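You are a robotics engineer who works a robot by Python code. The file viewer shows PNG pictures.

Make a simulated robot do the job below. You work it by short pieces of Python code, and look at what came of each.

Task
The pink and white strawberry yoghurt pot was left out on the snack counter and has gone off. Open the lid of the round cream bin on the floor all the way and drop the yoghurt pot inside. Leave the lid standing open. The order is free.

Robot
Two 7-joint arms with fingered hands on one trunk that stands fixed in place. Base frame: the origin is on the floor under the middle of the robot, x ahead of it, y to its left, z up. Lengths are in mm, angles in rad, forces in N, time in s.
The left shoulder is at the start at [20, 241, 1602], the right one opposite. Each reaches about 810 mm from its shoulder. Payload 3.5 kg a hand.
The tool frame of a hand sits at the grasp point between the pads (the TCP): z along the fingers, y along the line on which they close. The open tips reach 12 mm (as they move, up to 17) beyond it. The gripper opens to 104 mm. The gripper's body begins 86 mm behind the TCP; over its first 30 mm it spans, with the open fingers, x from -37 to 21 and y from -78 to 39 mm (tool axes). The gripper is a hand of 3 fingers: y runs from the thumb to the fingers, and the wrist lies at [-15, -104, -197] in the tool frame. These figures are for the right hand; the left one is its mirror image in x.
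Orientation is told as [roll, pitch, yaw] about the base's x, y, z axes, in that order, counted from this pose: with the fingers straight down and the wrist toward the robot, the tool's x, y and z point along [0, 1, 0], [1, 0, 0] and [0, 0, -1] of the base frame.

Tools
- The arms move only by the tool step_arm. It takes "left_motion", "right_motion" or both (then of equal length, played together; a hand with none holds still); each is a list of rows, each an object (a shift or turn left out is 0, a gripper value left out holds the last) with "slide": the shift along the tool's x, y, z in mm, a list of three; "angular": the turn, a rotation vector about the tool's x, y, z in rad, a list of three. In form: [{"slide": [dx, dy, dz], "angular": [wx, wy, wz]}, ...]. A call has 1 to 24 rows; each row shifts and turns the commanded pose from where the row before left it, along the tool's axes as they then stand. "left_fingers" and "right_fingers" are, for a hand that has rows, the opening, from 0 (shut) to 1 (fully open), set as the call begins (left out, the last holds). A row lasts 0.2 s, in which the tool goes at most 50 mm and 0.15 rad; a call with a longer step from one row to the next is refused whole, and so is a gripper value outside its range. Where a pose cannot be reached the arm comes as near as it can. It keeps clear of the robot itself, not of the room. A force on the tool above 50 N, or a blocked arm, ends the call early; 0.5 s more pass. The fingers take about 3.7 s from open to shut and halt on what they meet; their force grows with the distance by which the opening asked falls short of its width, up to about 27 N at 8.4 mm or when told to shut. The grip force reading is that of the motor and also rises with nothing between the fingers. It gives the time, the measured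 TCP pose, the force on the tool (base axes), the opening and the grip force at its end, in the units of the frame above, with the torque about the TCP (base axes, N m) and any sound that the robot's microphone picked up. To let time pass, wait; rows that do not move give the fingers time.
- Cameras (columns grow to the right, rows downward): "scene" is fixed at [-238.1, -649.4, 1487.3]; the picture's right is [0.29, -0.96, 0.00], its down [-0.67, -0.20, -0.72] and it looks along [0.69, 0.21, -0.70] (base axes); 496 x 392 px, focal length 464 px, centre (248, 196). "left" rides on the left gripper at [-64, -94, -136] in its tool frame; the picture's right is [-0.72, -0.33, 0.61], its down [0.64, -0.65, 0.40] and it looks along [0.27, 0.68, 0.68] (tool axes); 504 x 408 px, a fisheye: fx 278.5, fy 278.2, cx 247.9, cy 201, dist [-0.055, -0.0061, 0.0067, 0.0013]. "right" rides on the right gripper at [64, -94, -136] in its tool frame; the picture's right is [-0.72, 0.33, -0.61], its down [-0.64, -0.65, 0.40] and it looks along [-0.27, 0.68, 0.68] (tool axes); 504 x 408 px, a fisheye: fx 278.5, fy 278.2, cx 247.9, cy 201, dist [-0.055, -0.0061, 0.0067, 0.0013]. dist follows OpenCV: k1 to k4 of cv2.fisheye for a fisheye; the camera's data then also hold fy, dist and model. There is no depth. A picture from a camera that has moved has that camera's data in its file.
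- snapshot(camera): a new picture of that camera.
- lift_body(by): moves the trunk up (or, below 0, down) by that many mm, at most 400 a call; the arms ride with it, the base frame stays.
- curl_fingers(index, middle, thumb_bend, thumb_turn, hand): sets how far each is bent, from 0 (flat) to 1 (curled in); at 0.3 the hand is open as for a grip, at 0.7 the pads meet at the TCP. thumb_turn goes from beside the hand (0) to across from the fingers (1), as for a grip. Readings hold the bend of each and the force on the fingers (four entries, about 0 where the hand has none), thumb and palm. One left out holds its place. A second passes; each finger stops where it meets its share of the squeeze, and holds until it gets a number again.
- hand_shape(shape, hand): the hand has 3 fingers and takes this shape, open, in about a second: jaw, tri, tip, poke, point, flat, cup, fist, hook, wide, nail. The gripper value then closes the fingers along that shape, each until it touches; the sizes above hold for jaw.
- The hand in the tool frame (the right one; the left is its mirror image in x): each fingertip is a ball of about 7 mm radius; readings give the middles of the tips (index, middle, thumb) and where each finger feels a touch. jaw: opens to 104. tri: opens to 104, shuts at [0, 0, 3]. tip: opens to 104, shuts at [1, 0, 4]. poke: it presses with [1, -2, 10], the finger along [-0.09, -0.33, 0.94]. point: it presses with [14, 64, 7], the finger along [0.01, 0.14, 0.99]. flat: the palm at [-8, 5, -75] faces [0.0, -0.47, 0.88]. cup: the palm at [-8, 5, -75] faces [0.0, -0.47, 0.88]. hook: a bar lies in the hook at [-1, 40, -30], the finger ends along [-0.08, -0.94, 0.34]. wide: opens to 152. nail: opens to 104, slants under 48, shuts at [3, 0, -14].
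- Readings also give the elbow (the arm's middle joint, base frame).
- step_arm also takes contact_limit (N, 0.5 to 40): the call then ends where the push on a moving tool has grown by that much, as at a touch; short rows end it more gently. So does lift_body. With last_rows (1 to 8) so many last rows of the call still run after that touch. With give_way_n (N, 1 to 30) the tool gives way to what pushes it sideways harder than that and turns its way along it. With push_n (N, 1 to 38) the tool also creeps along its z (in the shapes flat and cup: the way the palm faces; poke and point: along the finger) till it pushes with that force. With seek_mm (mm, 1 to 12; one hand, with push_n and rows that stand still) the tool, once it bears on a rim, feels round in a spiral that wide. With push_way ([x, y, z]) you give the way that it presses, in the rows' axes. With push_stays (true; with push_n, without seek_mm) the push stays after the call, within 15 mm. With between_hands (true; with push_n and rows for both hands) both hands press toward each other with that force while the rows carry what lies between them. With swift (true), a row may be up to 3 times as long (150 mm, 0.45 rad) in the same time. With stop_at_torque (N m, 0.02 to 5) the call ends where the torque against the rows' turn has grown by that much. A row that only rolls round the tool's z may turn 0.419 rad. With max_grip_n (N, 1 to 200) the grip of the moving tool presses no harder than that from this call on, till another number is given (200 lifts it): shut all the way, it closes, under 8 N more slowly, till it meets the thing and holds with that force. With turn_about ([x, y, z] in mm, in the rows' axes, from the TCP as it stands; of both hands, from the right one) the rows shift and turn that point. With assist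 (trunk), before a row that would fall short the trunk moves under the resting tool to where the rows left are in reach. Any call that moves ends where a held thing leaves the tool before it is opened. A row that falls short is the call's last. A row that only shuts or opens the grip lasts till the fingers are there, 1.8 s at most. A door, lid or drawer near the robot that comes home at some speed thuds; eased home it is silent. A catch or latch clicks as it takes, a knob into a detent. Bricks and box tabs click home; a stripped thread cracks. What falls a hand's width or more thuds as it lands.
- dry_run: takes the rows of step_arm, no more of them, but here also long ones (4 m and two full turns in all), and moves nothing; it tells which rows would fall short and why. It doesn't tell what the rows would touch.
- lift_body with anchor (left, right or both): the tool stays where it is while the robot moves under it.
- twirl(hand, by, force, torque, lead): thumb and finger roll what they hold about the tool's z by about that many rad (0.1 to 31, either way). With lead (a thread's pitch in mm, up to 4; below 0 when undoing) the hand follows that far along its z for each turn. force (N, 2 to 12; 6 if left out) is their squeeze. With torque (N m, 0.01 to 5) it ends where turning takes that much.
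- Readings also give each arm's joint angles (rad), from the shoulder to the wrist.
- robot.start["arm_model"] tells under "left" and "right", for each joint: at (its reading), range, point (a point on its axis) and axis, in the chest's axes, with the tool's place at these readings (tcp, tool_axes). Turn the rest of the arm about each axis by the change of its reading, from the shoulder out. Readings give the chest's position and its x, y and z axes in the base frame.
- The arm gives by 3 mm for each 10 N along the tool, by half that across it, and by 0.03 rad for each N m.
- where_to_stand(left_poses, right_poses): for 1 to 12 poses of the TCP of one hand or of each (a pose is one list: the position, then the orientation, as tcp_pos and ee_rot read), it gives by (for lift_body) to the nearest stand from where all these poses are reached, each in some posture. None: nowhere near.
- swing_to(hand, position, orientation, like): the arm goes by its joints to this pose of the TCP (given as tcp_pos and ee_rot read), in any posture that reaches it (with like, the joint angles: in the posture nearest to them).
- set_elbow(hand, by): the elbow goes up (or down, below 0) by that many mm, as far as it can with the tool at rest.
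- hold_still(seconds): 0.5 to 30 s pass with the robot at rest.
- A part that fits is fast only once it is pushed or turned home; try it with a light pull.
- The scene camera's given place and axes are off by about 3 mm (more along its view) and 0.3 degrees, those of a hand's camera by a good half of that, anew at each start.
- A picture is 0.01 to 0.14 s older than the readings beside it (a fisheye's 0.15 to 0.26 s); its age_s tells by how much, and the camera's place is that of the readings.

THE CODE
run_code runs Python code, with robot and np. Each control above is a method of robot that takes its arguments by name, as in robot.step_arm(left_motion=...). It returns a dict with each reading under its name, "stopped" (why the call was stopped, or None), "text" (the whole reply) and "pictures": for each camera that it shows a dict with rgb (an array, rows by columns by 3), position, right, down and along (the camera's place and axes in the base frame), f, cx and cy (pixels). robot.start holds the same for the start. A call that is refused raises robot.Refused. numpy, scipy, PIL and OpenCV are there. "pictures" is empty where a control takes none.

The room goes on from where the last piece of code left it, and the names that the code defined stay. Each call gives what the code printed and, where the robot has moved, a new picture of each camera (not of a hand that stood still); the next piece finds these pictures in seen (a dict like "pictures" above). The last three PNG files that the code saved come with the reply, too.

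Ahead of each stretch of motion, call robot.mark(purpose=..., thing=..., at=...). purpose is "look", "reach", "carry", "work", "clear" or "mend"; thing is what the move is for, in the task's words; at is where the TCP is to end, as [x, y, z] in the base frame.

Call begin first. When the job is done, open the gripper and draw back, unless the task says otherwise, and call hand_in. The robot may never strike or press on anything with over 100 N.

Request:
begin()

```text
The code runs in /workdir/runs/start0.
t: 0.0
left_tcp_pos: [277.8, -57.1, 1063.4]
left_ee_rot: [0.0, -0.001, -0.001]
left_contact_force: [0.7, 0.1, 0.0]
left_moment: [0.01, 0.0, 0.03]
left_gripper_width: 103.7
left_gripper_force: 0.0
left_shape: jaw
left_bend: [0.3, 0.3, 0.3, 0.97]
left_finger forces: [0.0, 0.0, 0.0, 0.0, 0.1, 0.0]
left_fingertips: [[-5.6, 58.2, 3.0], [10.7, 59.3, 4.1], [0.5, -58.6, 2.4]]
left_joint angles: [0.051, -0.03, -1.105, 1.477, -0.569, -1.26, 1.215]
left_elbow: [46.6, 206.5, 1302.5]
right_tcp_pos: [301.8, -434.7, 1076.7]
right_ee_rot: [0.001, -0.001, 0.003]
right_contact_force: [0.2, 0.2, 0.8]
right_moment: [-0.03, -0.01, 0.01]
right_gripper_width: 103.7
right_gripper_force: 0.0
right_shape: jaw
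right_bend: [0.3, 0.3, 0.3, 0.97]
right_finger forces: [0.0, 0.0, 0.0, 0.0, 0.0, 0.0]
right_fingertips: [[6.1, 57.3, 2.9], [-11.9, 58.9, 3.8], [-0.7, -59.3, 2.1]]
right_joint angles: [-0.48, 0.852, -0.066, 1.691, 0.592, -0.492, 0.286]
right_elbow: [-45.2, -467.6, 1409.8]
trunk travel left (down, up): [-696.0, 58.0]
chest position: [0.2, -0.5, 1602.1]
chest axes: [[1.0, 0.0004, -0.0009], [-0.0004, 1.0, 0.0], [0.0009, 0.0, 1.0]]
at 0 s; pictures: scene, right, left
```

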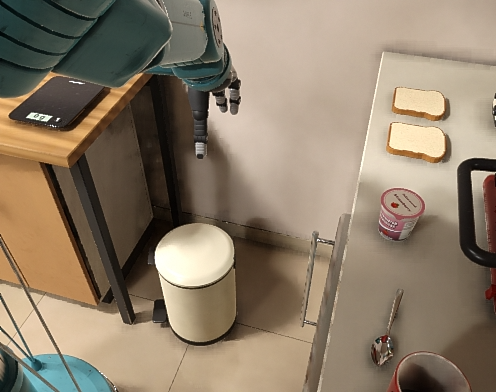

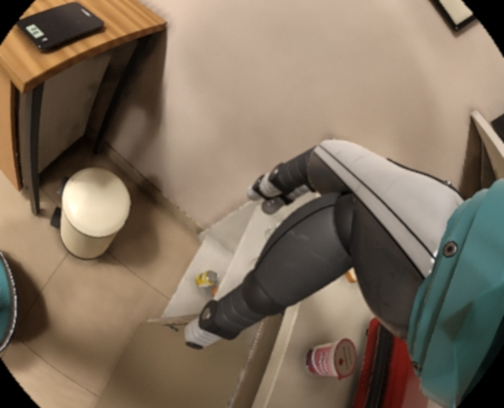

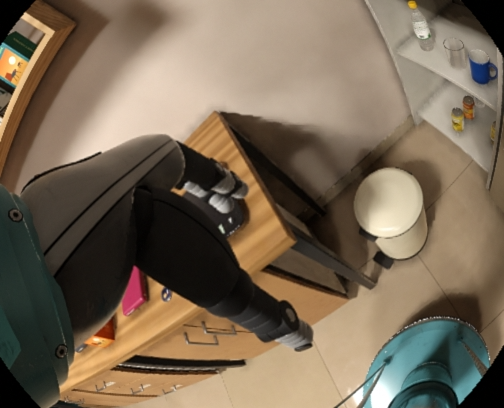

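```python
from PIL import Image
import cv2
P=robot.start['pictures']
for k,v in P.items():
    print(k,{a:b for a,b in v.items() if a!='rgb'})
    Image.fromarray(v['rgb']).resize((v['rgb'].shape[1]*3,v['rgb'].shape[0]*3),Image.LANCZOS).save(f'{k}0.png')
print(robot.start['arm_model'])
print([k for k in robot.start])
```

```text
scene {'position': array([-238.1, -649.4, 1487.3]), 'right': array([ 0.2868, -0.958 ,  0.    ]), 'down': array([-0.666 , -0.1994, -0.7189]), 'along': array([ 0.6886,  0.2062, -0.6952]), 'f': 463.6, 'cx': 248.0, 'cy': 196.0, 'age_s': 0.082}
right {'position': array([ 205.6, -370.7, 1211.7]), 'right': array([ 0.3268, -0.7193,  0.613 ]), 'down': array([-0.6517, -0.6413, -0.405 ]), 'along': array([ 0.6846, -0.2671, -0.6783]), 'f': 278.5, 'cx': 247.9, 'cy': 201.0, 'fy': 278.2, 'dist': array([-0.055 , -0.0061,  0.0067,  0.0013]), 'model': 'fisheye', 'age_s': 0.193}
left {'position': array([ 182.9, -119.6, 1200.7]), 'right': array([-0.3266, -0.7181, -0.6145]), 'down': array([-0.6524,  0.6418, -0.4032]), 'along': array([ 0.6838,  0.2693, -0.6781]), 'f': 278.5, 'cx': 247.9, 'cy': 201.0, 'fy': 278.2, 'dist': array([-0.055 , -0.0061,  0.0067,  0.0013]), 'model': 'fisheye', 'age_s': 0.221}
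{'left': {'at': [0.05061, -0.03054, -1.10497, 1.47602, -0.56915, -1.25926, 1.21457], 'range': [[-1.15192, 2.96706], [-0.40143, 2.56563], [-2.56563, 2.56563], [0.03491, 2.51327], [-2.86234, 2.86234], [-2.00713, 2.00713], [-3.00197, 3.00197]], 'point': [[20.0, 173.5, 0.0], [20.0, 240.5, 0.0], [24.6, 237.8, -90.3], [48.1, 205.7, -299.6], [88.4, 127.8, -332.3], [173.6, -41.1, -340.8], [206.7, -41.1, -384.7]], 'axis': [[0.0, -1.0, 0.0], [0.9987, 0.0, 0.0506], [-0.0506, 0.0305, 0.9983], [-0.893, -0.4489, -0.0316], [-0.45, 0.8919, 0.0448], [-0.7479, -0.3489, -0.5647], [-0.6025, -0.0004, 0.7981]], 'slides': [False, False, False, False, False, False, False], 'tcp': [278.2, -56.1, -538.0], 'tool_axes': [[-0.0005, 1.0, 0.0002], [1.0, 0.0005, 0.0008], [0.0008, 0.0002, -1.0]]}, 'right': {'at': [-0.47927, 0.85242, -0.0672, 1.6914, 0.59097, -0.49148, 0.28693], 'range': [[-1.15192, 2.96706], [-0.40143, 2.56563], [-2.56563, 2.56563], [0.03491, 2.51327], [-2.86234, 2.86234], [-2.00713, 2.00713], [-3.00197, 3.00197]], 'point': [[20.0, -173.5, 0.0], [20.0, -240.5, 0.0], [-7.5, -308.6, -52.8], [-46.8, -466.3, -190.7], [27.1, -475.7, -247.4], [196.0, -450.2, -329.0], [229.1, -450.2, -372.9]], 'axis': [[0.0, -1.0, 0.0], [-0.8874, 0.0, 0.4611], [-0.3035, -0.7528, -0.5841], [0.4059, -0.6567, 0.6356], [0.8923, 0.1345, -0.4309], [0.227, -0.9588, 0.1709], [0.6026, 0.0004, -0.7981]], 'slides': [False, False, False, False, False, False, False], 'tcp': [300.6, -435.0, -526.2], 'tool_axes': [[-0.0012, 1.0, -0.0003], [1.0, 0.0012, 0.001], [0.001, -0.0003, -1.0]]}}
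['stopped', 'text', 't', 'left_tcp_pos', 'left_ee_rot', 'left_contact_force', 'left_moment', 'left_gripper_width', 'left_gripper_force', 'left_shape', 'left_bend', 'left_finger forces', 'left_fingertips', 'left_joint angles', 'left_elbow', 'right_tcp_pos', 'right_ee_rot', 'right_contact_force', 'right_moment', 'right_gripper_width', 'right_gripper_force', 'right_shape', 'right_bend', 'right_finger forces', 'right_fingertips', 'right_joint angles', 'right_elbow', 'trunk travel left (down, up)', 'chest position', 'chest axes', 'pictures', 'arm_model']
at 0 s; pictures: scene0.png, right0.png, left0.png
```

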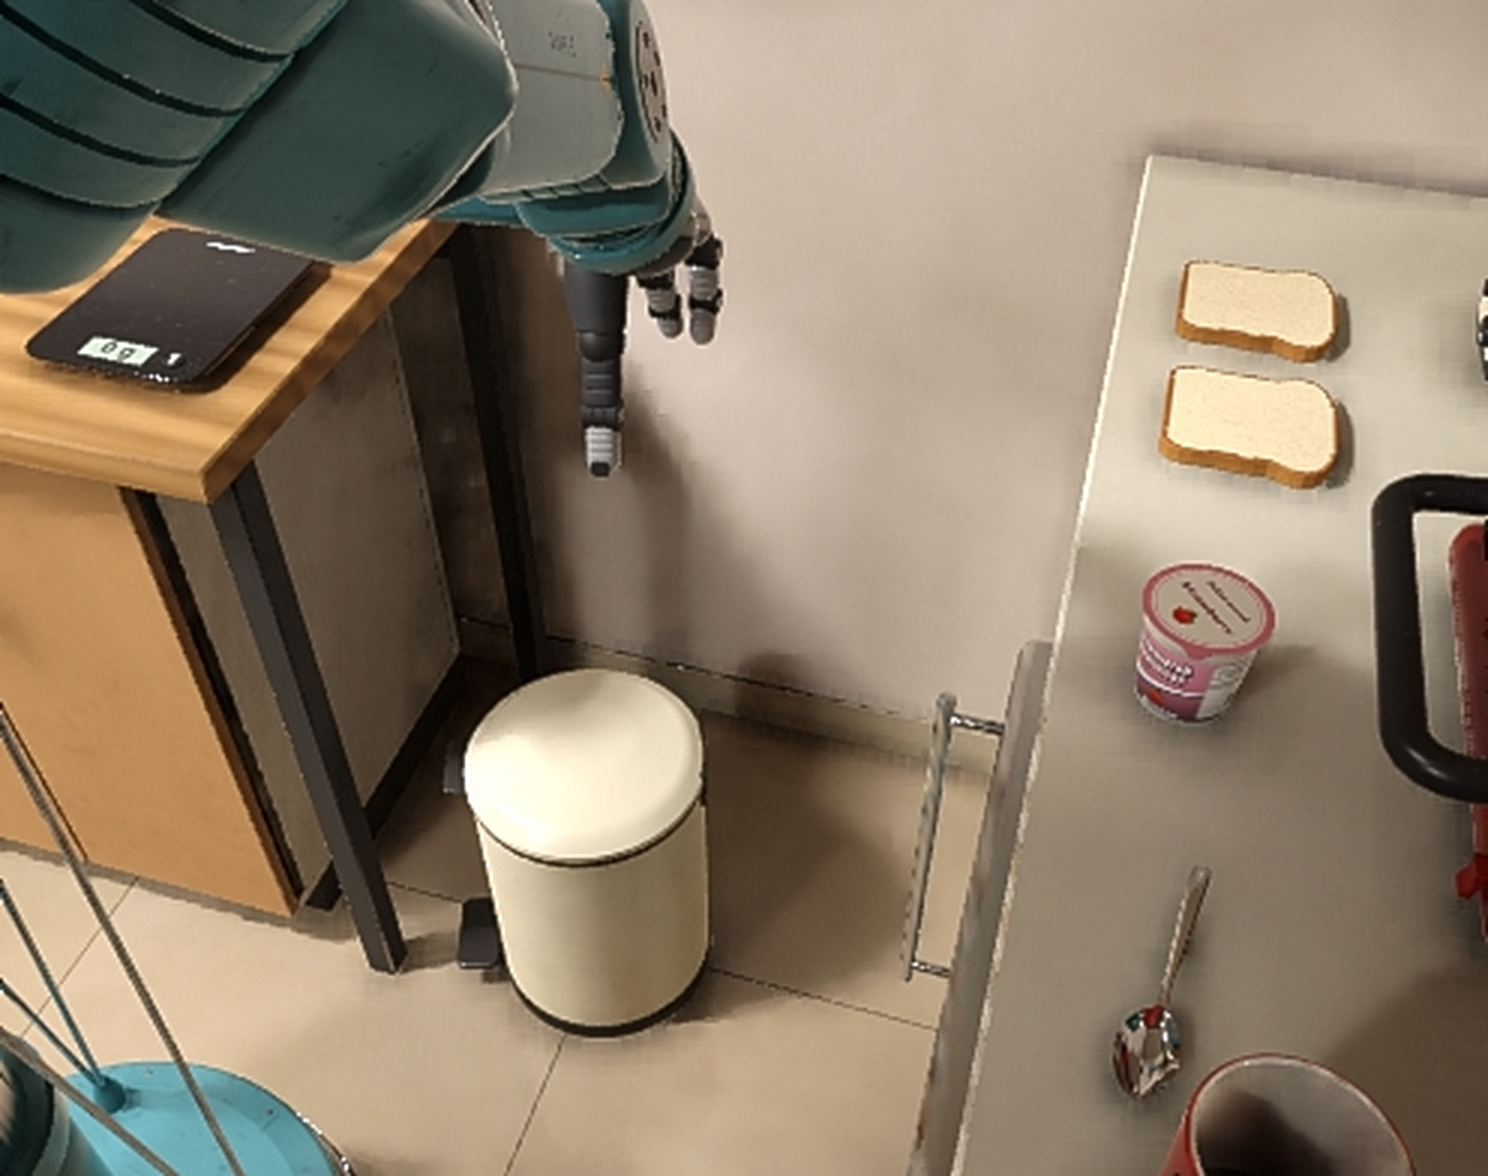

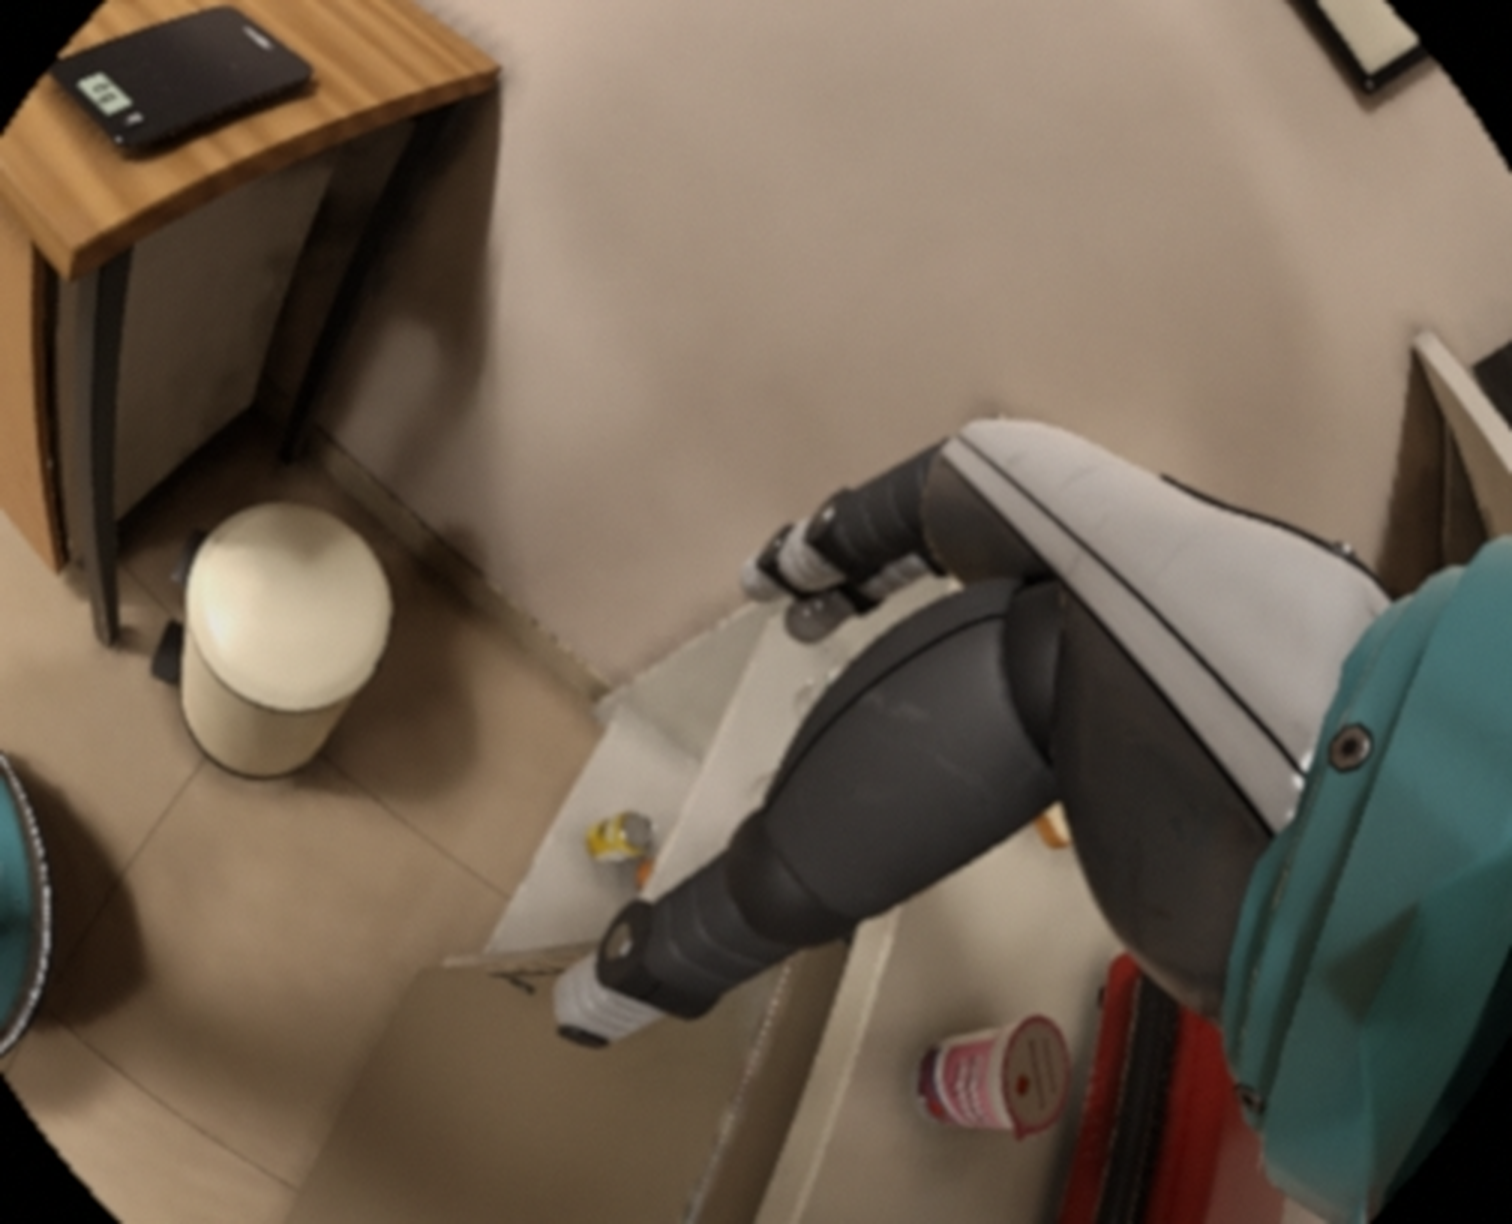

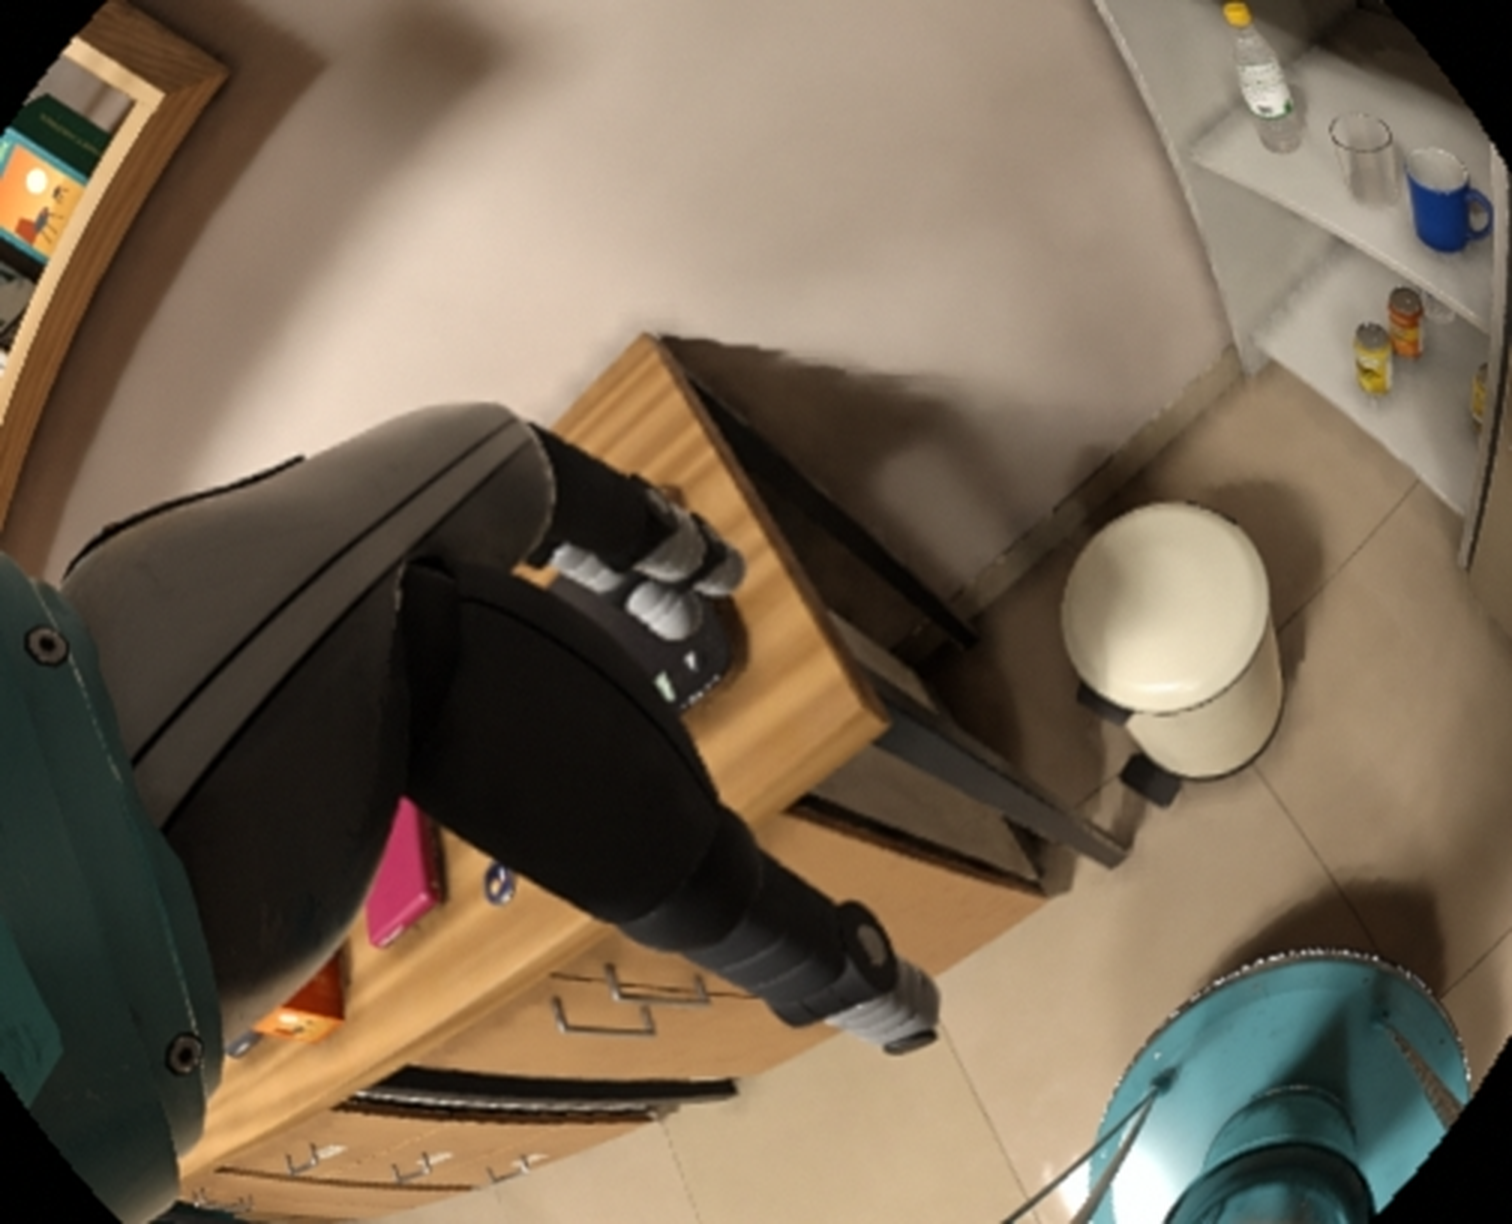

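```python
from scipy.spatial.transform import Rotation as Rot
from scipy.optimize import least_squares
np.set_printoptions(precision=3,suppress=True)
def ray(c,u,v):
    if c.get('model')=='fisheye':
        x=(u-c['cx'])/c['f']; y=(v-c['cy'])/c['fy']; td=np.hypot(x,y); k=c['dist']; t=td
        for _ in range(30): t=td/(1+k[0]*t**2+k[1]*t**4+k[2]*t**6+k[3]*t**8)
        d=np.array([np.sin(t)*x/max(td,1e-9),np.sin(t)*y/max(td,1e-9),np.cos(t)])
    else:
        d=np.array([(u-c['cx'])/c['f'],(v-c['cy'])/c['f'],1.])
    d=d[0]*c['right']+d[1]*c['down']+d[2]*c['along']
    return d/np.linalg.norm(d)
def proj(c,p):
    p=np.atleast_2d(p)-c['position']; X=p@c['right'];Y=p@c['down'];Z=p@c['along']
    if c.get('model')=='fisheye':
        r=np.hypot(X,Y); t=np.arctan2(r,Z); k=c['dist']; td=t*(1+k[0]*t**2+k[1]*t**4+k[2]*t**6+k[3]*t**8)
        return np.stack([c['cx']+c['f']*td*X/r,c['cy']+c['fy']*td*Y/r],1)
    return np.stack([c['cx']+c['f']*X/Z,c['cy']+c['f']*Y/Z],1)
def onz(c,u,v,z):
    d=ray(c,u,v); return c['position']+d*(z-c['position'][2])/d[2]
def tri(*obs):
    A=np.zeros((3,3));b=np.zeros(3)
    for c,u,v in obs:
        d=ray(c,u,v);M=np.eye(3)-np.outer(d,d);A+=M;b+=M@c['position']
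    p=np.linalg.solve(A,b)
    return p,[round(float(np.linalg.norm(proj(c,p)[0]-[u,v])),2) for c,u,v in obs]
def crop(c,u0,v0,u1,v1,name,s=8,pts=None,gamma=1.0,grid=10):
    im=c['rgb'][v0:v1,u0:u1].astype(float)/255
    im=(im**gamma*255).astype(np.uint8)
    im=cv2.resize(im,None,fx=s,fy=s,interpolation=cv2.INTER_CUBIC).copy()
    for u in range((u0//grid+1)*grid,u1,grid):
        x=int((u-u0+.5)*s); cv2.line(im,(x,0),(x,8),(0,255,0),1); cv2.putText(im,str(u),(x-12,20),0,.4,(0,255,0),1)
    for v in range((v0//grid+1)*grid,v1,grid):
        y=int((v-v0+.5)*s); cv2.line(im,(0,y),(8,y),(0,255,0),1); cv2.putText(im,str(v),(10,y+4),0,.4,(0,255,0),1)
    if pts is not None:
        for q in proj(c,np.array(pts)):
            cv2.circle(im,(int((q[0]-u0+.5)*s),int((q[1]-v0+.5)*s)),2,(255,0,0),-1)
    Image.fromarray(im).save(name)
S,R0,L0=P['scene'],P['right'],P['left']
crop(S,135,210,255,360,'a.png',8,gamma=.7)
crop(R0,35,155,145,270,'b.png',8,gamma=.7)
crop(L0,340,155,445,280,'c.png',8,gamma=.7)
```

```text
at 0 s; pictures: a.png, b.png, c.png
```

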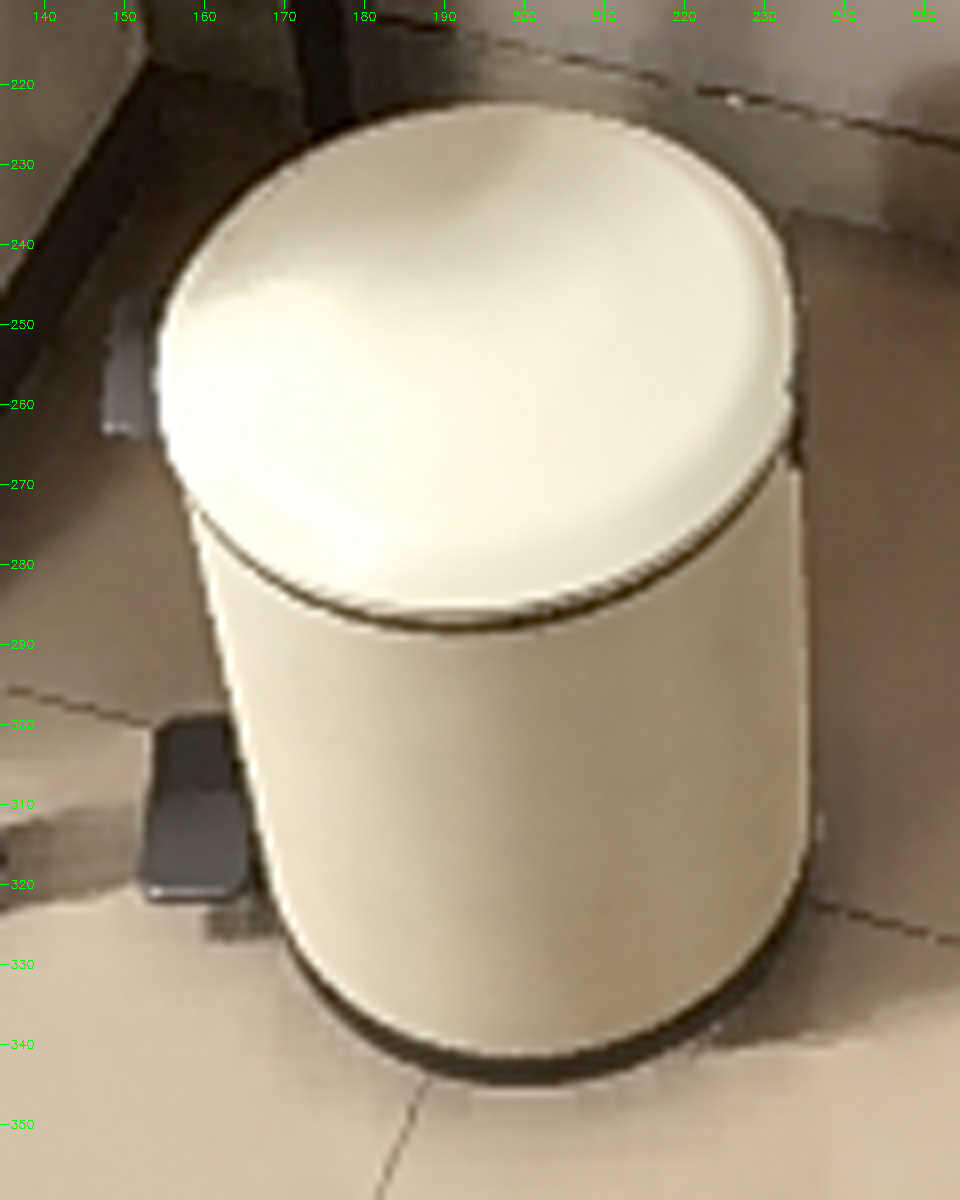

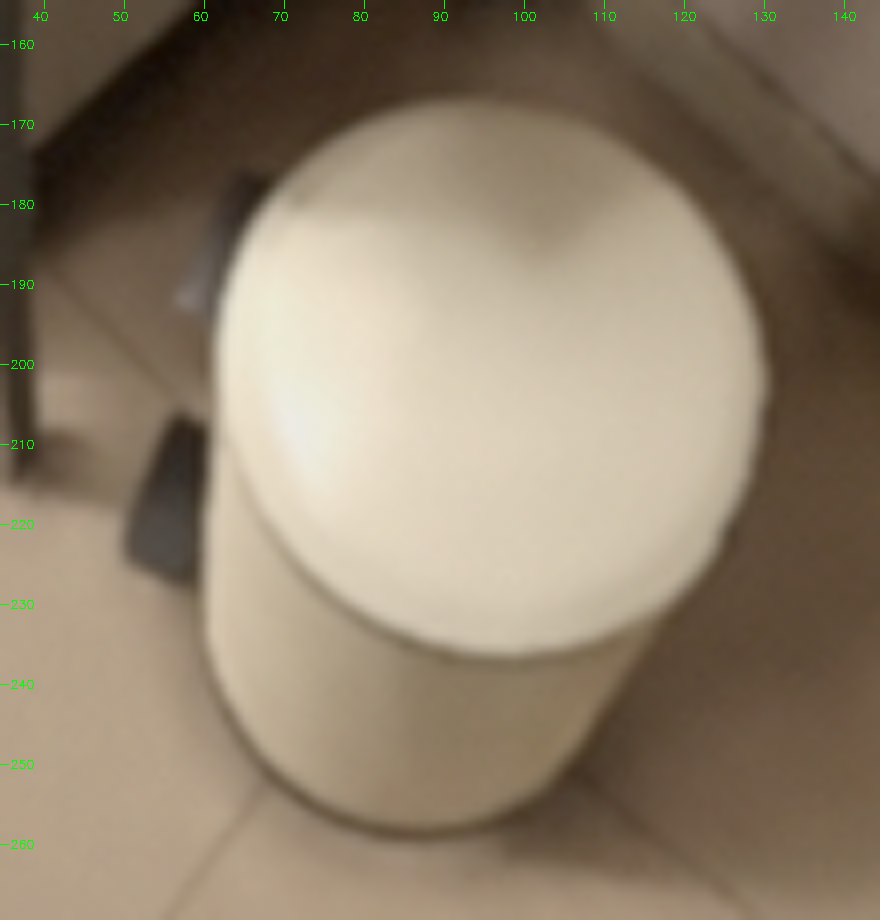

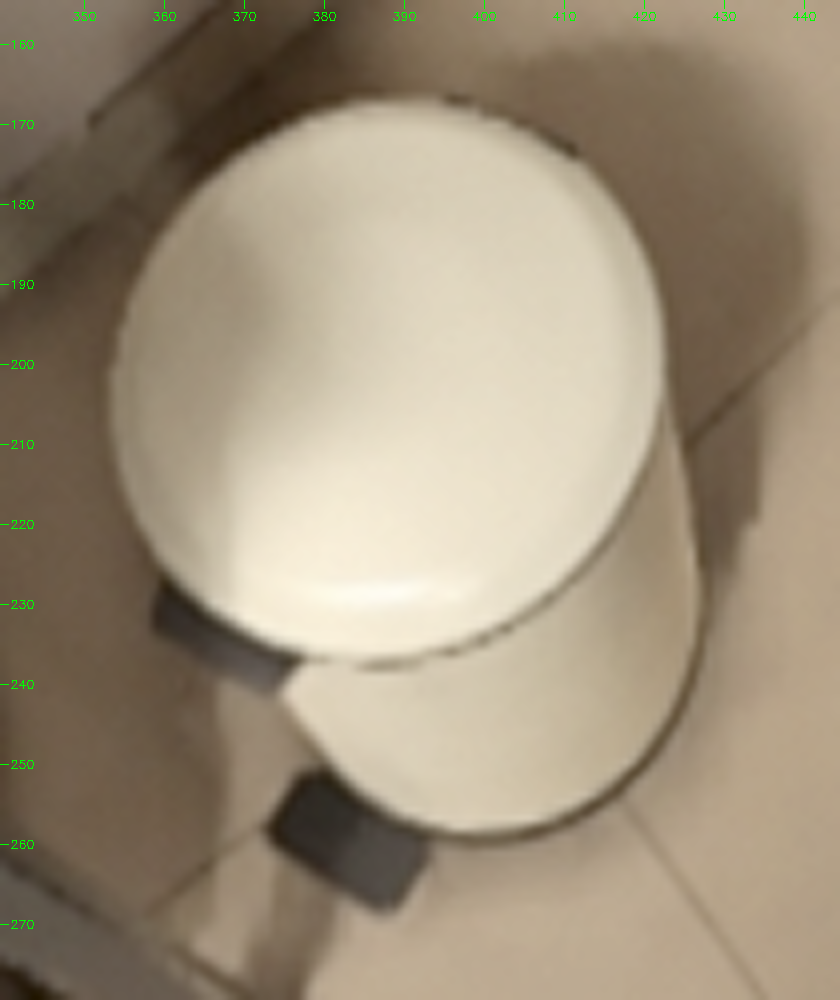

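```python
def px(u0,v0,s,x,y): return (u0+x/s-.5, v0+y/s-.5)
a=lambda x,y:(S,)+px(135,210,8,x,y)
b=lambda x,y:(R0,)+px(35,155,8,x,y)
c_=lambda x,y:(L0,)+px(340,155,8,x,y)
print('tab near',tri(a(104,432),b(175,303),c_(272,694)))
print('tab far',tri(a(115,298),b(237,169),c_(152,625)))
print('pedal near',tri(a(143,895),b(120,560),c_(393,915)))
print('pedal far',tri(a(155,718),b(175,408),c_(263,830)))
print('lid centre',tri(a(477,355),b(490,375),c_(388,380)))
print('hinge near',tri(a(800,455),c_(580,152)))
# circle fit
def fitcircle(obs,x0,zfix=None):
    def res(x):
        z=x[3] if zfix is None else zfix
        return [np.linalg.norm(onz(c,u,v,z)[:2]-x[:2])-x[2] for c,u,v in obs]
    r=least_squares(res,x0); return r.x,np.round(r.fun,1)
print(fitcircle([a(200,515),a(300,595),a(450,628),a(600,605),a(720,530),a(780,455),b(262,510),b(330,600),b(420,648),b(520,660),b(620,637),c_(380,665),c_(500,635),c_(590,560),c_(640,475)],[600,-240,110,350]))
print(fitcircle([a(300,985),a(400,1062),a(520,1085),a(650,1055),a(760,970),a(805,890),b(230,725),b(310,815),b(420,842),b(520,813),c_(490,843),c_(590,820),c_(670,740)],[600,-240,110],0))
s3=lambda c,x,y:(c,)+px(0,0,3,x,y)
print('table corner top',tri(s3(S,205,470),s3(R0,72,250),s3(L0,888,720)))
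print('table far corner top',tri(s3(R0,497,68),s3(L0,648,333)))
print('leg foot',tri(s3(S,397,972),s3(R0,110,645),s3(L0,1118,868)))
print('leg far foot',tri(s3(R0,290,463),s3(L0,975,645)))
print('wall', onz(*s3(S,900,765),0),onz(*s3(S,720,715),0), onz(*s3(R0,590,700),0), onz(*s3(L0,1240,380),0))
print('pot top', tri(s3(S,1208,606),s3(R0,1036,1075)), tri(s3(S,1184,615),s3(R0,1022,1085)))
print('fridge bottom corner',onz(*s3(R0,445,965),0),onz(*s3(L0,1466,567),0), tri(s3(R0,445,965),s3(L0,1466,567)))
print('base', onz(*s3(L0,1340,950),100),onz(*s3(R0,50,900),100))
crop(S,360,170,450,260,'a.png',10)
crop(R0,290,320,380,400,'b.png',10)
```

```text
tab near (array([ 515.914, -104.269,  355.705]), [1.36, 0.72, 1.65])
tab far (array([576.563, -81.256, 357.906]), [1.48, 0.84, 1.19])
pedal near (array([494.592, -83.503,  45.403]), [1.26, 0.42, 1.01])
pedal far (array([579.837, -50.921,  47.902]), [1.75, 0.71, 1.34])
lid centre (array([ 594.663, -226.009,  350.301]), [1.08, 0.4, 0.79])
hinge near (array([ 607.219, -359.868,  334.663]), [4.24, 3.86])
(array([ 602.101, -224.843,  123.216,  328.469]), array([ 4.3,  2.1,  0.2,  0.5, -0.7,  0.5, -1. ,  0.7, -0.5, -1.4,  0.2,
       -4.2, -1.7, -0.5,  1.5]))
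(array([ 595.185, -225.818,  122.277]), array([ 5.6,  4. ,  2.5,  1. ,  0.5,  1.6, -1.1, -0.7, -3.5, -1.6, -6. ,
       -1.9, -0.5]))
table corner top (array([441.037,  -9.417, 807.158]), [0.84, 2.75, 3.92])
table far corner top (array([967.025,  -5.518, 811.282]), [1.06, 1.07])
leg foot (array([502.517,  25.968, -48.143]), [1.57, 0.49, 1.66])
leg far foot (array([964.978,  17.17 , -20.615]), [0.02, 0.06])
wall [ 966.288 -508.192    0.   ] [ 981.46  -246.748    0.   ] [ 992.848 -666.912    0.   ] [ 987.979 -672.527    0.   ]
pot top (array([ 340.43 , -734.848,  962.07 ]), [0.34, 0.34]) (array([ 330.608, -723.21 ,  962.024]), [0.01, 0.02])
fridge bottom corner [ 448.795 -679.516    0.   ] [ 444.693 -694.115    0.   ] (array([ 433.131, -663.019,   65.036]), [0.52, 0.54])
base [ 166.34  -174.345  100.   ] [ 143.806 -167.992  100.   ]
at 0 s; pictures: a.png, b.png
```

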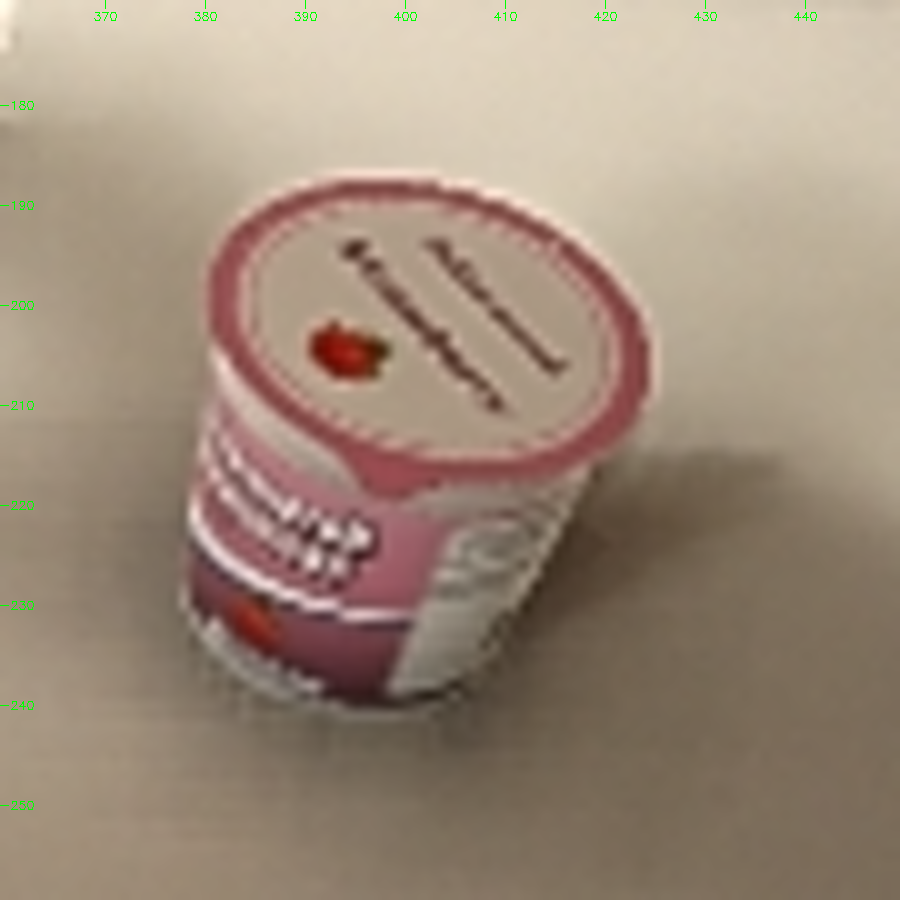

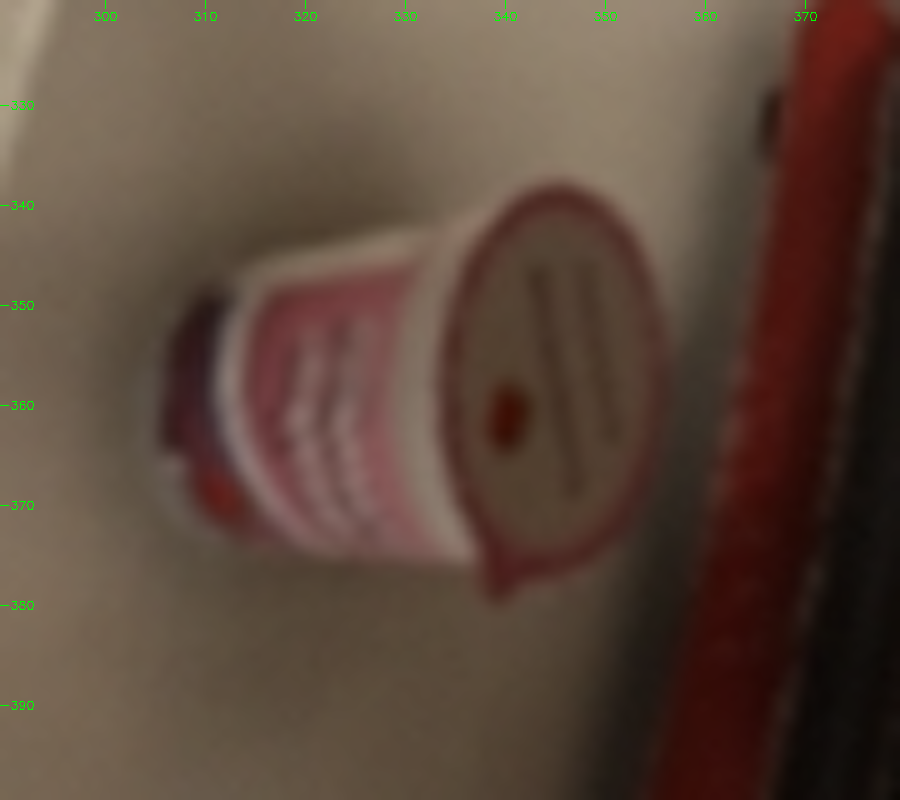

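```python
RB=np.array([[0,1,0],[1,0,0],[0,0,-1.]])
def R_of(rpy): return Rot.from_euler('xyz',rpy).as_matrix()@RB
def rpy_of(R): return Rot.from_matrix(R@RB.T).as_euler('xyz')
def pose(p,R): return [float(x) for x in list(p)+list(rpy_of(R))]
def Ryz(y,z):
    z=np.array(z,float);z/=np.linalg.norm(z);y=np.array(y,float);y=y-z*(y@z);y/=np.linalg.norm(y);return np.stack([np.cross(y,z),y,z],1)
U=np.array([-.36,.933,0]);W=np.array([.933,.36,0]);Z=np.array([0,0,1.])
tab=np.array([545,-103,352.])
for tilt in (0,20,40,60):
    t=np.radians(tilt); R=Ryz(-Z,W*np.cos(t)-Z*np.sin(t))
    print('palm up',tilt,robot.where_to_stand(right_poses=[pose(tab,R)])['text'])
for tilt in (20,40,60,89):
    t=np.radians(tilt); R=Ryz(Z,W*np.cos(t)-Z*np.sin(t))
    print('palm down',tilt,robot.where_to_stand(right_poses=[pose(tab,R)])['text'])
for z in (500,400,300,200,100):
    print(z,robot.where_to_stand(right_poses=[pose([590,-220,z],RB)])['text'])
a=lambda x,y:(S,)+px(360,170,10,x,y)
b=lambda x,y:(R0,)+px(290,320,10,x,y)
print(fitcircle([a(208,290),a(260,208),a(380,177),a(520,208),a(620,283),a(652,360),a(610,448),a(500,483),a(300,432),a(230,360),b(555,182),b(480,240),b(440,380),b(460,500),b(560,575),b(640,500),b(668,370),b(635,240)],[340,-735,35,962]))
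print('strawberry side',tri(a(255,625),b(218,500)))
print(fitcircle([a(180,600),a(215,662),a(290,706),a(370,718),a(440,700),b(150,400),b(160,480),b(200,535),b(175,305)],[340,-735,26,895]))
```

```text
code4:12: UserWarning: Gimbal lock detected. Setting third angle to zero since it is not possible to uniquely determine all angles.
  print('palm up',tilt,robot.where_to_stand(right_poses=[pose(tab,R)])['text'])
palm up 0 by: None
palm up 20 by: -600.0
palm up 40 by: -600.0
palm up 60 by: None
palm down 20 by: None
palm down 40 by: None
palm down 60 by: None
palm down 89 by: -600.0
500 by: -600.0
400 by: -600.0
300 by: None
200 by: None
100 by: None
(array([ 340.112, -735.584,   34.551,  962.423]), array([ 0.5,  0.1, -0. , -0.2, -0.3, -0.2,  0.5,  0.7,  1.2,  0.4,  0.5,
       -0.1, -0.6, -1.6, -0.9,  0.1,  0.3, -0.4]))
strawberry side (array([ 316.978, -720.495,  909.767]), [0.03, 0.04])
(array([ 339.807, -734.952,   27.347,  898.065]), array([ 0.2,  1.7,  1.6,  0.7, -0.7, -1.4, -1.6, -1.3,  0.7]))
at 0 s; pictures: scene
```

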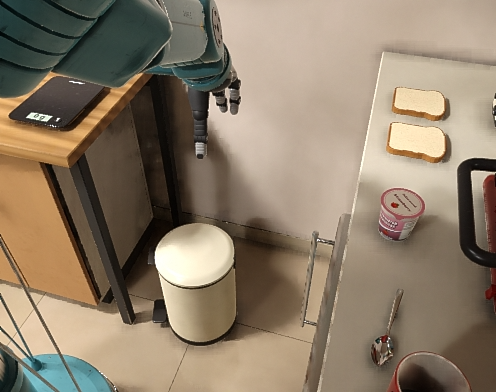

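```python
import time,warnings
warnings.filterwarnings('ignore')
t0=time.time()
def wts(p,R=RB):
    r=robot.where_to_stand(right_poses=[pose(p,R)]); return r.get('by')
for x in (350,450,550,650,750):
    print(x,[(z,wts([x,-230,z])) for z in (800,700,600,500,450,400,350,300,250)],round(time.time()-t0))
```

```text
350 [(800, -200.0), (700, -300.0), (600, -400.0), (500, -500.0), (450, -600.0), (400, -600.0), (350, -600.0), (300, -600.0), (250, None)] 1
450 [(800, -300.0), (700, -400.0), (600, -500.0), (500, -500.0), (450, -600.0), (400, -600.0), (350, -600.0), (300, -600.0), (250, None)] 1
550 [(800, -400.0), (700, -500.0), (600, -500.0), (500, -600.0), (450, -600.0), (400, -600.0), (350, -600.0), (300, None), (250, None)] 2
650 [(800, -500.0), (700, -600.0), (600, -600.0), (500, -600.0), (450, -600.0), (400, None), (350, None), (300, None), (250, None)] 3
750 [(800, -600.0), (700, -600.0), (600, -600.0), (500, None), (450, None), (400, None), (350, None), (300, None), (250, None)] 4
at 0 s; pictures: scene
```

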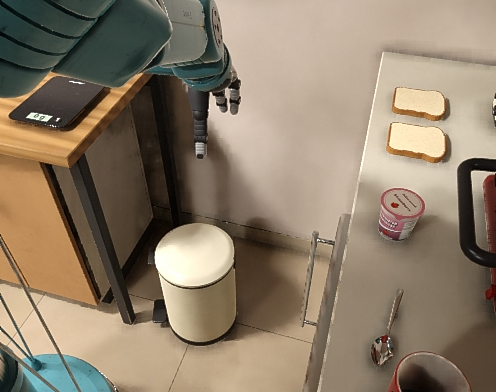

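```python
print('counter edge',onz(*s3(S,1150,157),898),onz(*s3(S,1060,620),898),onz(*s3(S,950,1170),898))
for z in (700,750,800,850):
    print(z,'handle',onz(*s3(S,946,698),z),onz(*s3(S,908,975),z),'door',onz(*s3(S,1003,730),z),onz(*s3(S,1022,645),z))
for z in (950,980,1010): print(z,'grill handle',onz(*s3(S,1375,520),z),onz(*s3(S,1385,740),z),'mug',onz(*s3(S,1290,1055),z),onz(*s3(S,1185,1130),z))
for by in (-300,-400,-500,-600):
    pts=[]
    c0=np.array([100,-241,1602+by])
    for ang in (-70,-55,-40,-25,-10):
        d=np.array([np.cos(np.radians(ang)),0,np.sin(np.radians(ang))])
        R=Rot.from_euler('y',-np.radians(ang+35)).as_matrix()@RB
        lo,hi=380,750
        for _ in range(8):
            m=(lo+hi)/2; r=wts(c0+m*d-R@np.array([-15,-104,-197]),R)
            if r is not None and r>=by: lo=m
            else: hi=m
        pts.append((c0+lo*d)[[0,2]])
    pts=np.array(pts)
    r=least_squares(lambda x:np.linalg.norm(pts-[x[0],1602+by],axis=1)-x[1],[100,560]);print(by,r.x,r.fun)
```

```text
counter edge [ 985.276 -662.415  898.   ] [ 374.312 -661.671  898.   ] [  30.001 -659.992  898.   ]
700 handle [ 472.392 -594.344  700.   ] [ 235.011 -615.074  700.   ] door [ 453.426 -640.492  700.   ] [ 543.929 -640.932  700.   ]
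750 handle [ 427.27 -597.84  750.  ] [ 204.964 -617.254  750.   ] door [ 409.509 -641.058  750.   ] [ 494.263 -641.469  750.   ]
800 handle [ 382.148 -601.337  800.   ] [ 174.918 -619.434  800.   ] door [ 365.591 -641.624  800.   ] [ 444.598 -642.007  800.   ]
850 handle [ 337.026 -604.833  850.   ] [ 144.872 -621.614  850.   ] door [ 321.674 -642.189  850.   ] [ 394.933 -642.545  850.   ]
950 grill handle [ 456.016 -826.613  950.   ] [ 282.109 -827.255  950.   ] mug [  93.744 -784.669  950.   ] [  48.806 -745.342  950.   ]
980 grill handle [ 417.26  -816.718  980.   ] [ 253.063 -817.324  980.   ] mug [  75.216 -777.116  980.   ] [  32.787 -739.985  980.   ]
1010 grill handle [ 378.504 -806.824 1010.   ] [ 224.017 -807.394 1010.   ] mug [  56.687 -769.563 1010.   ] [  16.768 -734.628 1010.   ]
-300 [ 41.5   472.522] [ 0.069 -0.163  0.04   0.168 -0.114]
-400 [ 64.34  474.572] [-0.253  0.491 -0.217  0.134 -0.156]
-500 [ 95.799 477.244] [-0.4    0.568 -0.073  0.512 -0.607]
-600 [134.937 563.632] [-0.951  0.844  1.067  0.249 -1.209]
at 0 s; pictures: scene
```

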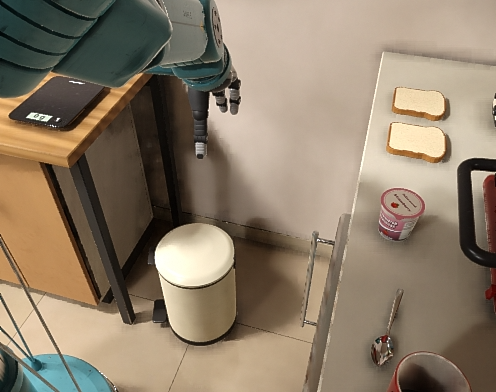

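```python
from scipy.spatial.transform import Slerp
last=robot.start
def cur(h='right'): return np.array(last[h+'_tcp_pos'],float),R_of(last[h+'_ee_rot'])
def rows_from(p,R,poses):
    out=[]
    for q,Q in poses:
        out.append({'slide':[float(x) for x in R.T@(q-p)],'angular':[float(x) for x in Rot.from_matrix(R.T@Q).as_rotvec()]}); p,R=q,Q
    return out
def ease(n,k=.6):
    s=np.arange(1,n+1)/n
    return (1-k)*s+k*(3*s**2-2*s**3)
def bez(pts,s):
    pts=[np.array(p,float) for p in pts]
    while len(pts)>1: pts=[(1-s)*a+s*b for a,b in zip(pts,pts[1:])]
    return pts[0]
def path(p,R,q,Q,n,via=(),k=.6):
    rv=Rot.from_matrix(R.T@Q).as_rotvec()
    return [(bez([p,*via,q],s),R@Rot.from_rotvec(rv*s).as_matrix()) for s in ease(n,k)]
def mx(rows): return max(np.linalg.norm(r['slide']) for r in rows),max(np.linalg.norm(r['angular']) for r in rows)
def show(r,hs=('right',)):
    print('stopped',r['stopped'],'t',r['t'])
    for h in hs:
        for k in ('tcp_pos','ee_rot','contact_force','moment','gripper_width','gripper_force','finger forces','fingertips','joint angles','elbow'): print(' ',h,k,r[h+'_'+k])
    for k in r:
        if not k.startswith(('left_','right_')) and k not in('stopped','t','text','pictures'): print(' ',k,r[k])
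t=np.radians(42); Rtab=Ryz(Z,W*np.cos(t)-Z*np.sin(t))
p,R=cur(); rr=rows_from(p,R,path(p,R,np.array([478,-122,1125.]),Rtab,11))
p,R=cur('left'); lr=rows_from(p,R,path(p,R,np.array([285,70,1090.]),R_of([0,0,-.4]),11))
print(mx(rr),mx(lr))
print(robot.dry_run(right_motion=rr,left_motion=lr)['text'])
```

```text
(np.float64(42.7192212770519), np.float64(0.1071658824089048)) (np.float64(15.340599107800841), np.float64(0.04706475892147027))
every row is in reach
left fingertips at the last pose, as now bent (base frame): [[336.0, 43.0, 1087.0], [344.0, 58.0, 1086.0], [231.0, 94.0, 1088.0]]
right fingertips at the last pose, as now bent (base frame): [[514.0, -102.0, 1164.0], [521.0, -118.0, 1164.0], [442.0, -136.0, 1078.0]]
at 0 s; pictures: scene
```

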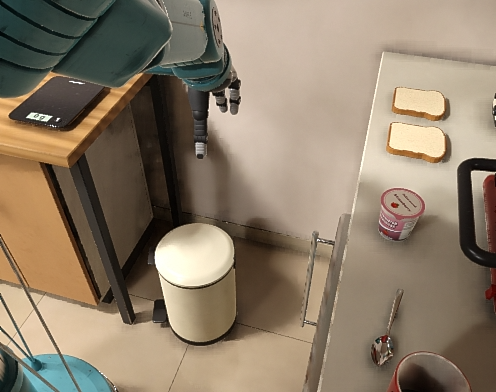

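```python
robot.mark(purpose='reach',thing='lid of the round cream bin',at=[478,-122,430])
last=robot.step_arm(right_motion=rr,left_motion=lr,right_fingers=0.45); show(last,('right','left'))
if not last['stopped']:
    last=robot.lift_body(by=-400); show(last,('right','left'))
```

```text
stopped None t 2.7
  right tcp_pos [476.9, -119.5, 1120.0]
  right ee_rot [-0.001, -0.838, 0.367]
  right contact_force [-0.1, 0.5, -0.6]
  right moment [-0.01, 0.03, 0.01]
  right gripper_width 46.1
  right gripper_force 0.0
  right finger forces [0.0, 0.0, 0.0, 0.0, 0.1, 0.0]
  right fingertips [[6.4, 30.5, 4.1], [-11.7, 29.5, 2.7], [0.0, -31.3, 2.1]]
  right joint angles [-0.007, 0.209, -0.417, 1.279, 0.152, 0.288, 0.047]
  right elbow [41.2, -292.5, 1302.5]
  left tcp_pos [286.5, 70.7, 1090.8]
  left ee_rot [-0.004, -0.003, -0.398]
  left contact_force [-0.7, 0.6, 0.4]
  left moment [0.01, -0.03, 0.03]
  left gripper_width 103.7
  left gripper_force 0.1
  left finger forces [0.0, 0.0, 0.0, 0.1, 0.0, 0.1]
  left fingertips [[-5.6, 58.2, 3.0], [10.7, 59.3, 4.1], [0.5, -58.6, 2.4]]
  left joint angles [0.103, 0.52, -1.079, 1.937, -0.136, -1.044, 0.846]
  left elbow [62.1, 367.1, 1330.8]
  left joints allow a turn about the tool's z of [4.363, -1.047]
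  right joints allow a turn about the tool's z of [0.349, -2.618]
  trunk travel left (down, up) [-696.0, 58.0]
  chest position [0.2, -0.5, 1602.4]
  chest axes [[1.0, 0.0, -0.0008], [0.0, 1.0, 0.0], [0.0008, 0.0, 1.0]]
stopped None t 8.2
  right tcp_pos [476.6, -121.4, 723.4]
  right ee_rot [-0.003, -0.838, 0.367]
  right contact_force [0.1, 0.0, 0.1]
  right moment [-0.03, 0.03, -0.03]
  right gripper_width 46.1
  right gripper_force 0.1
  right finger forces [0.1, 0.0, 0.0, 0.0, 0.0, 0.0]
  right fingertips [[6.4, 30.5, 4.1], [-11.7, 29.5, 2.7], [0.0, -31.3, 2.1]]
  right joint angles [-0.038, 0.222, -0.368, 1.449, 0.099, 0.271, 0.047]
  right elbow [40.8, -299.0, 900.9]
  left tcp_pos [285.9, 70.3, 691.1]
  left ee_rot [-0.003, -0.002, -0.396]
  left contact_force [-0.4, -0.5, 0.6]
  left moment [0.0, 0.01, -0.02]
  left gripper_width 103.7
  left gripper_force 0.1
  left finger forces [0.0, 0.0, 0.0, 0.0, 0.0, 0.0]
  left fingertips [[-5.6, 58.2, 3.0], [10.7, 59.3, 4.1], [0.5, -58.6, 2.4]]
  left joint angles [-0.18, 0.342, -0.731, 2.03, -0.248, -0.983, 0.483]
  left elbow [-0.9, 324.6, 914.7]
  trunk travel left (down, up) [-296.0, 458.0]
  chest position [46.6, 0.7, 1201.2]
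  chest axes [[0.9914, 0.0, -0.1308], [0.0, 1.0, 0.0], [0.1308, 0.0, 0.9914]]
at 8 s; pictures: scene, right, left
```

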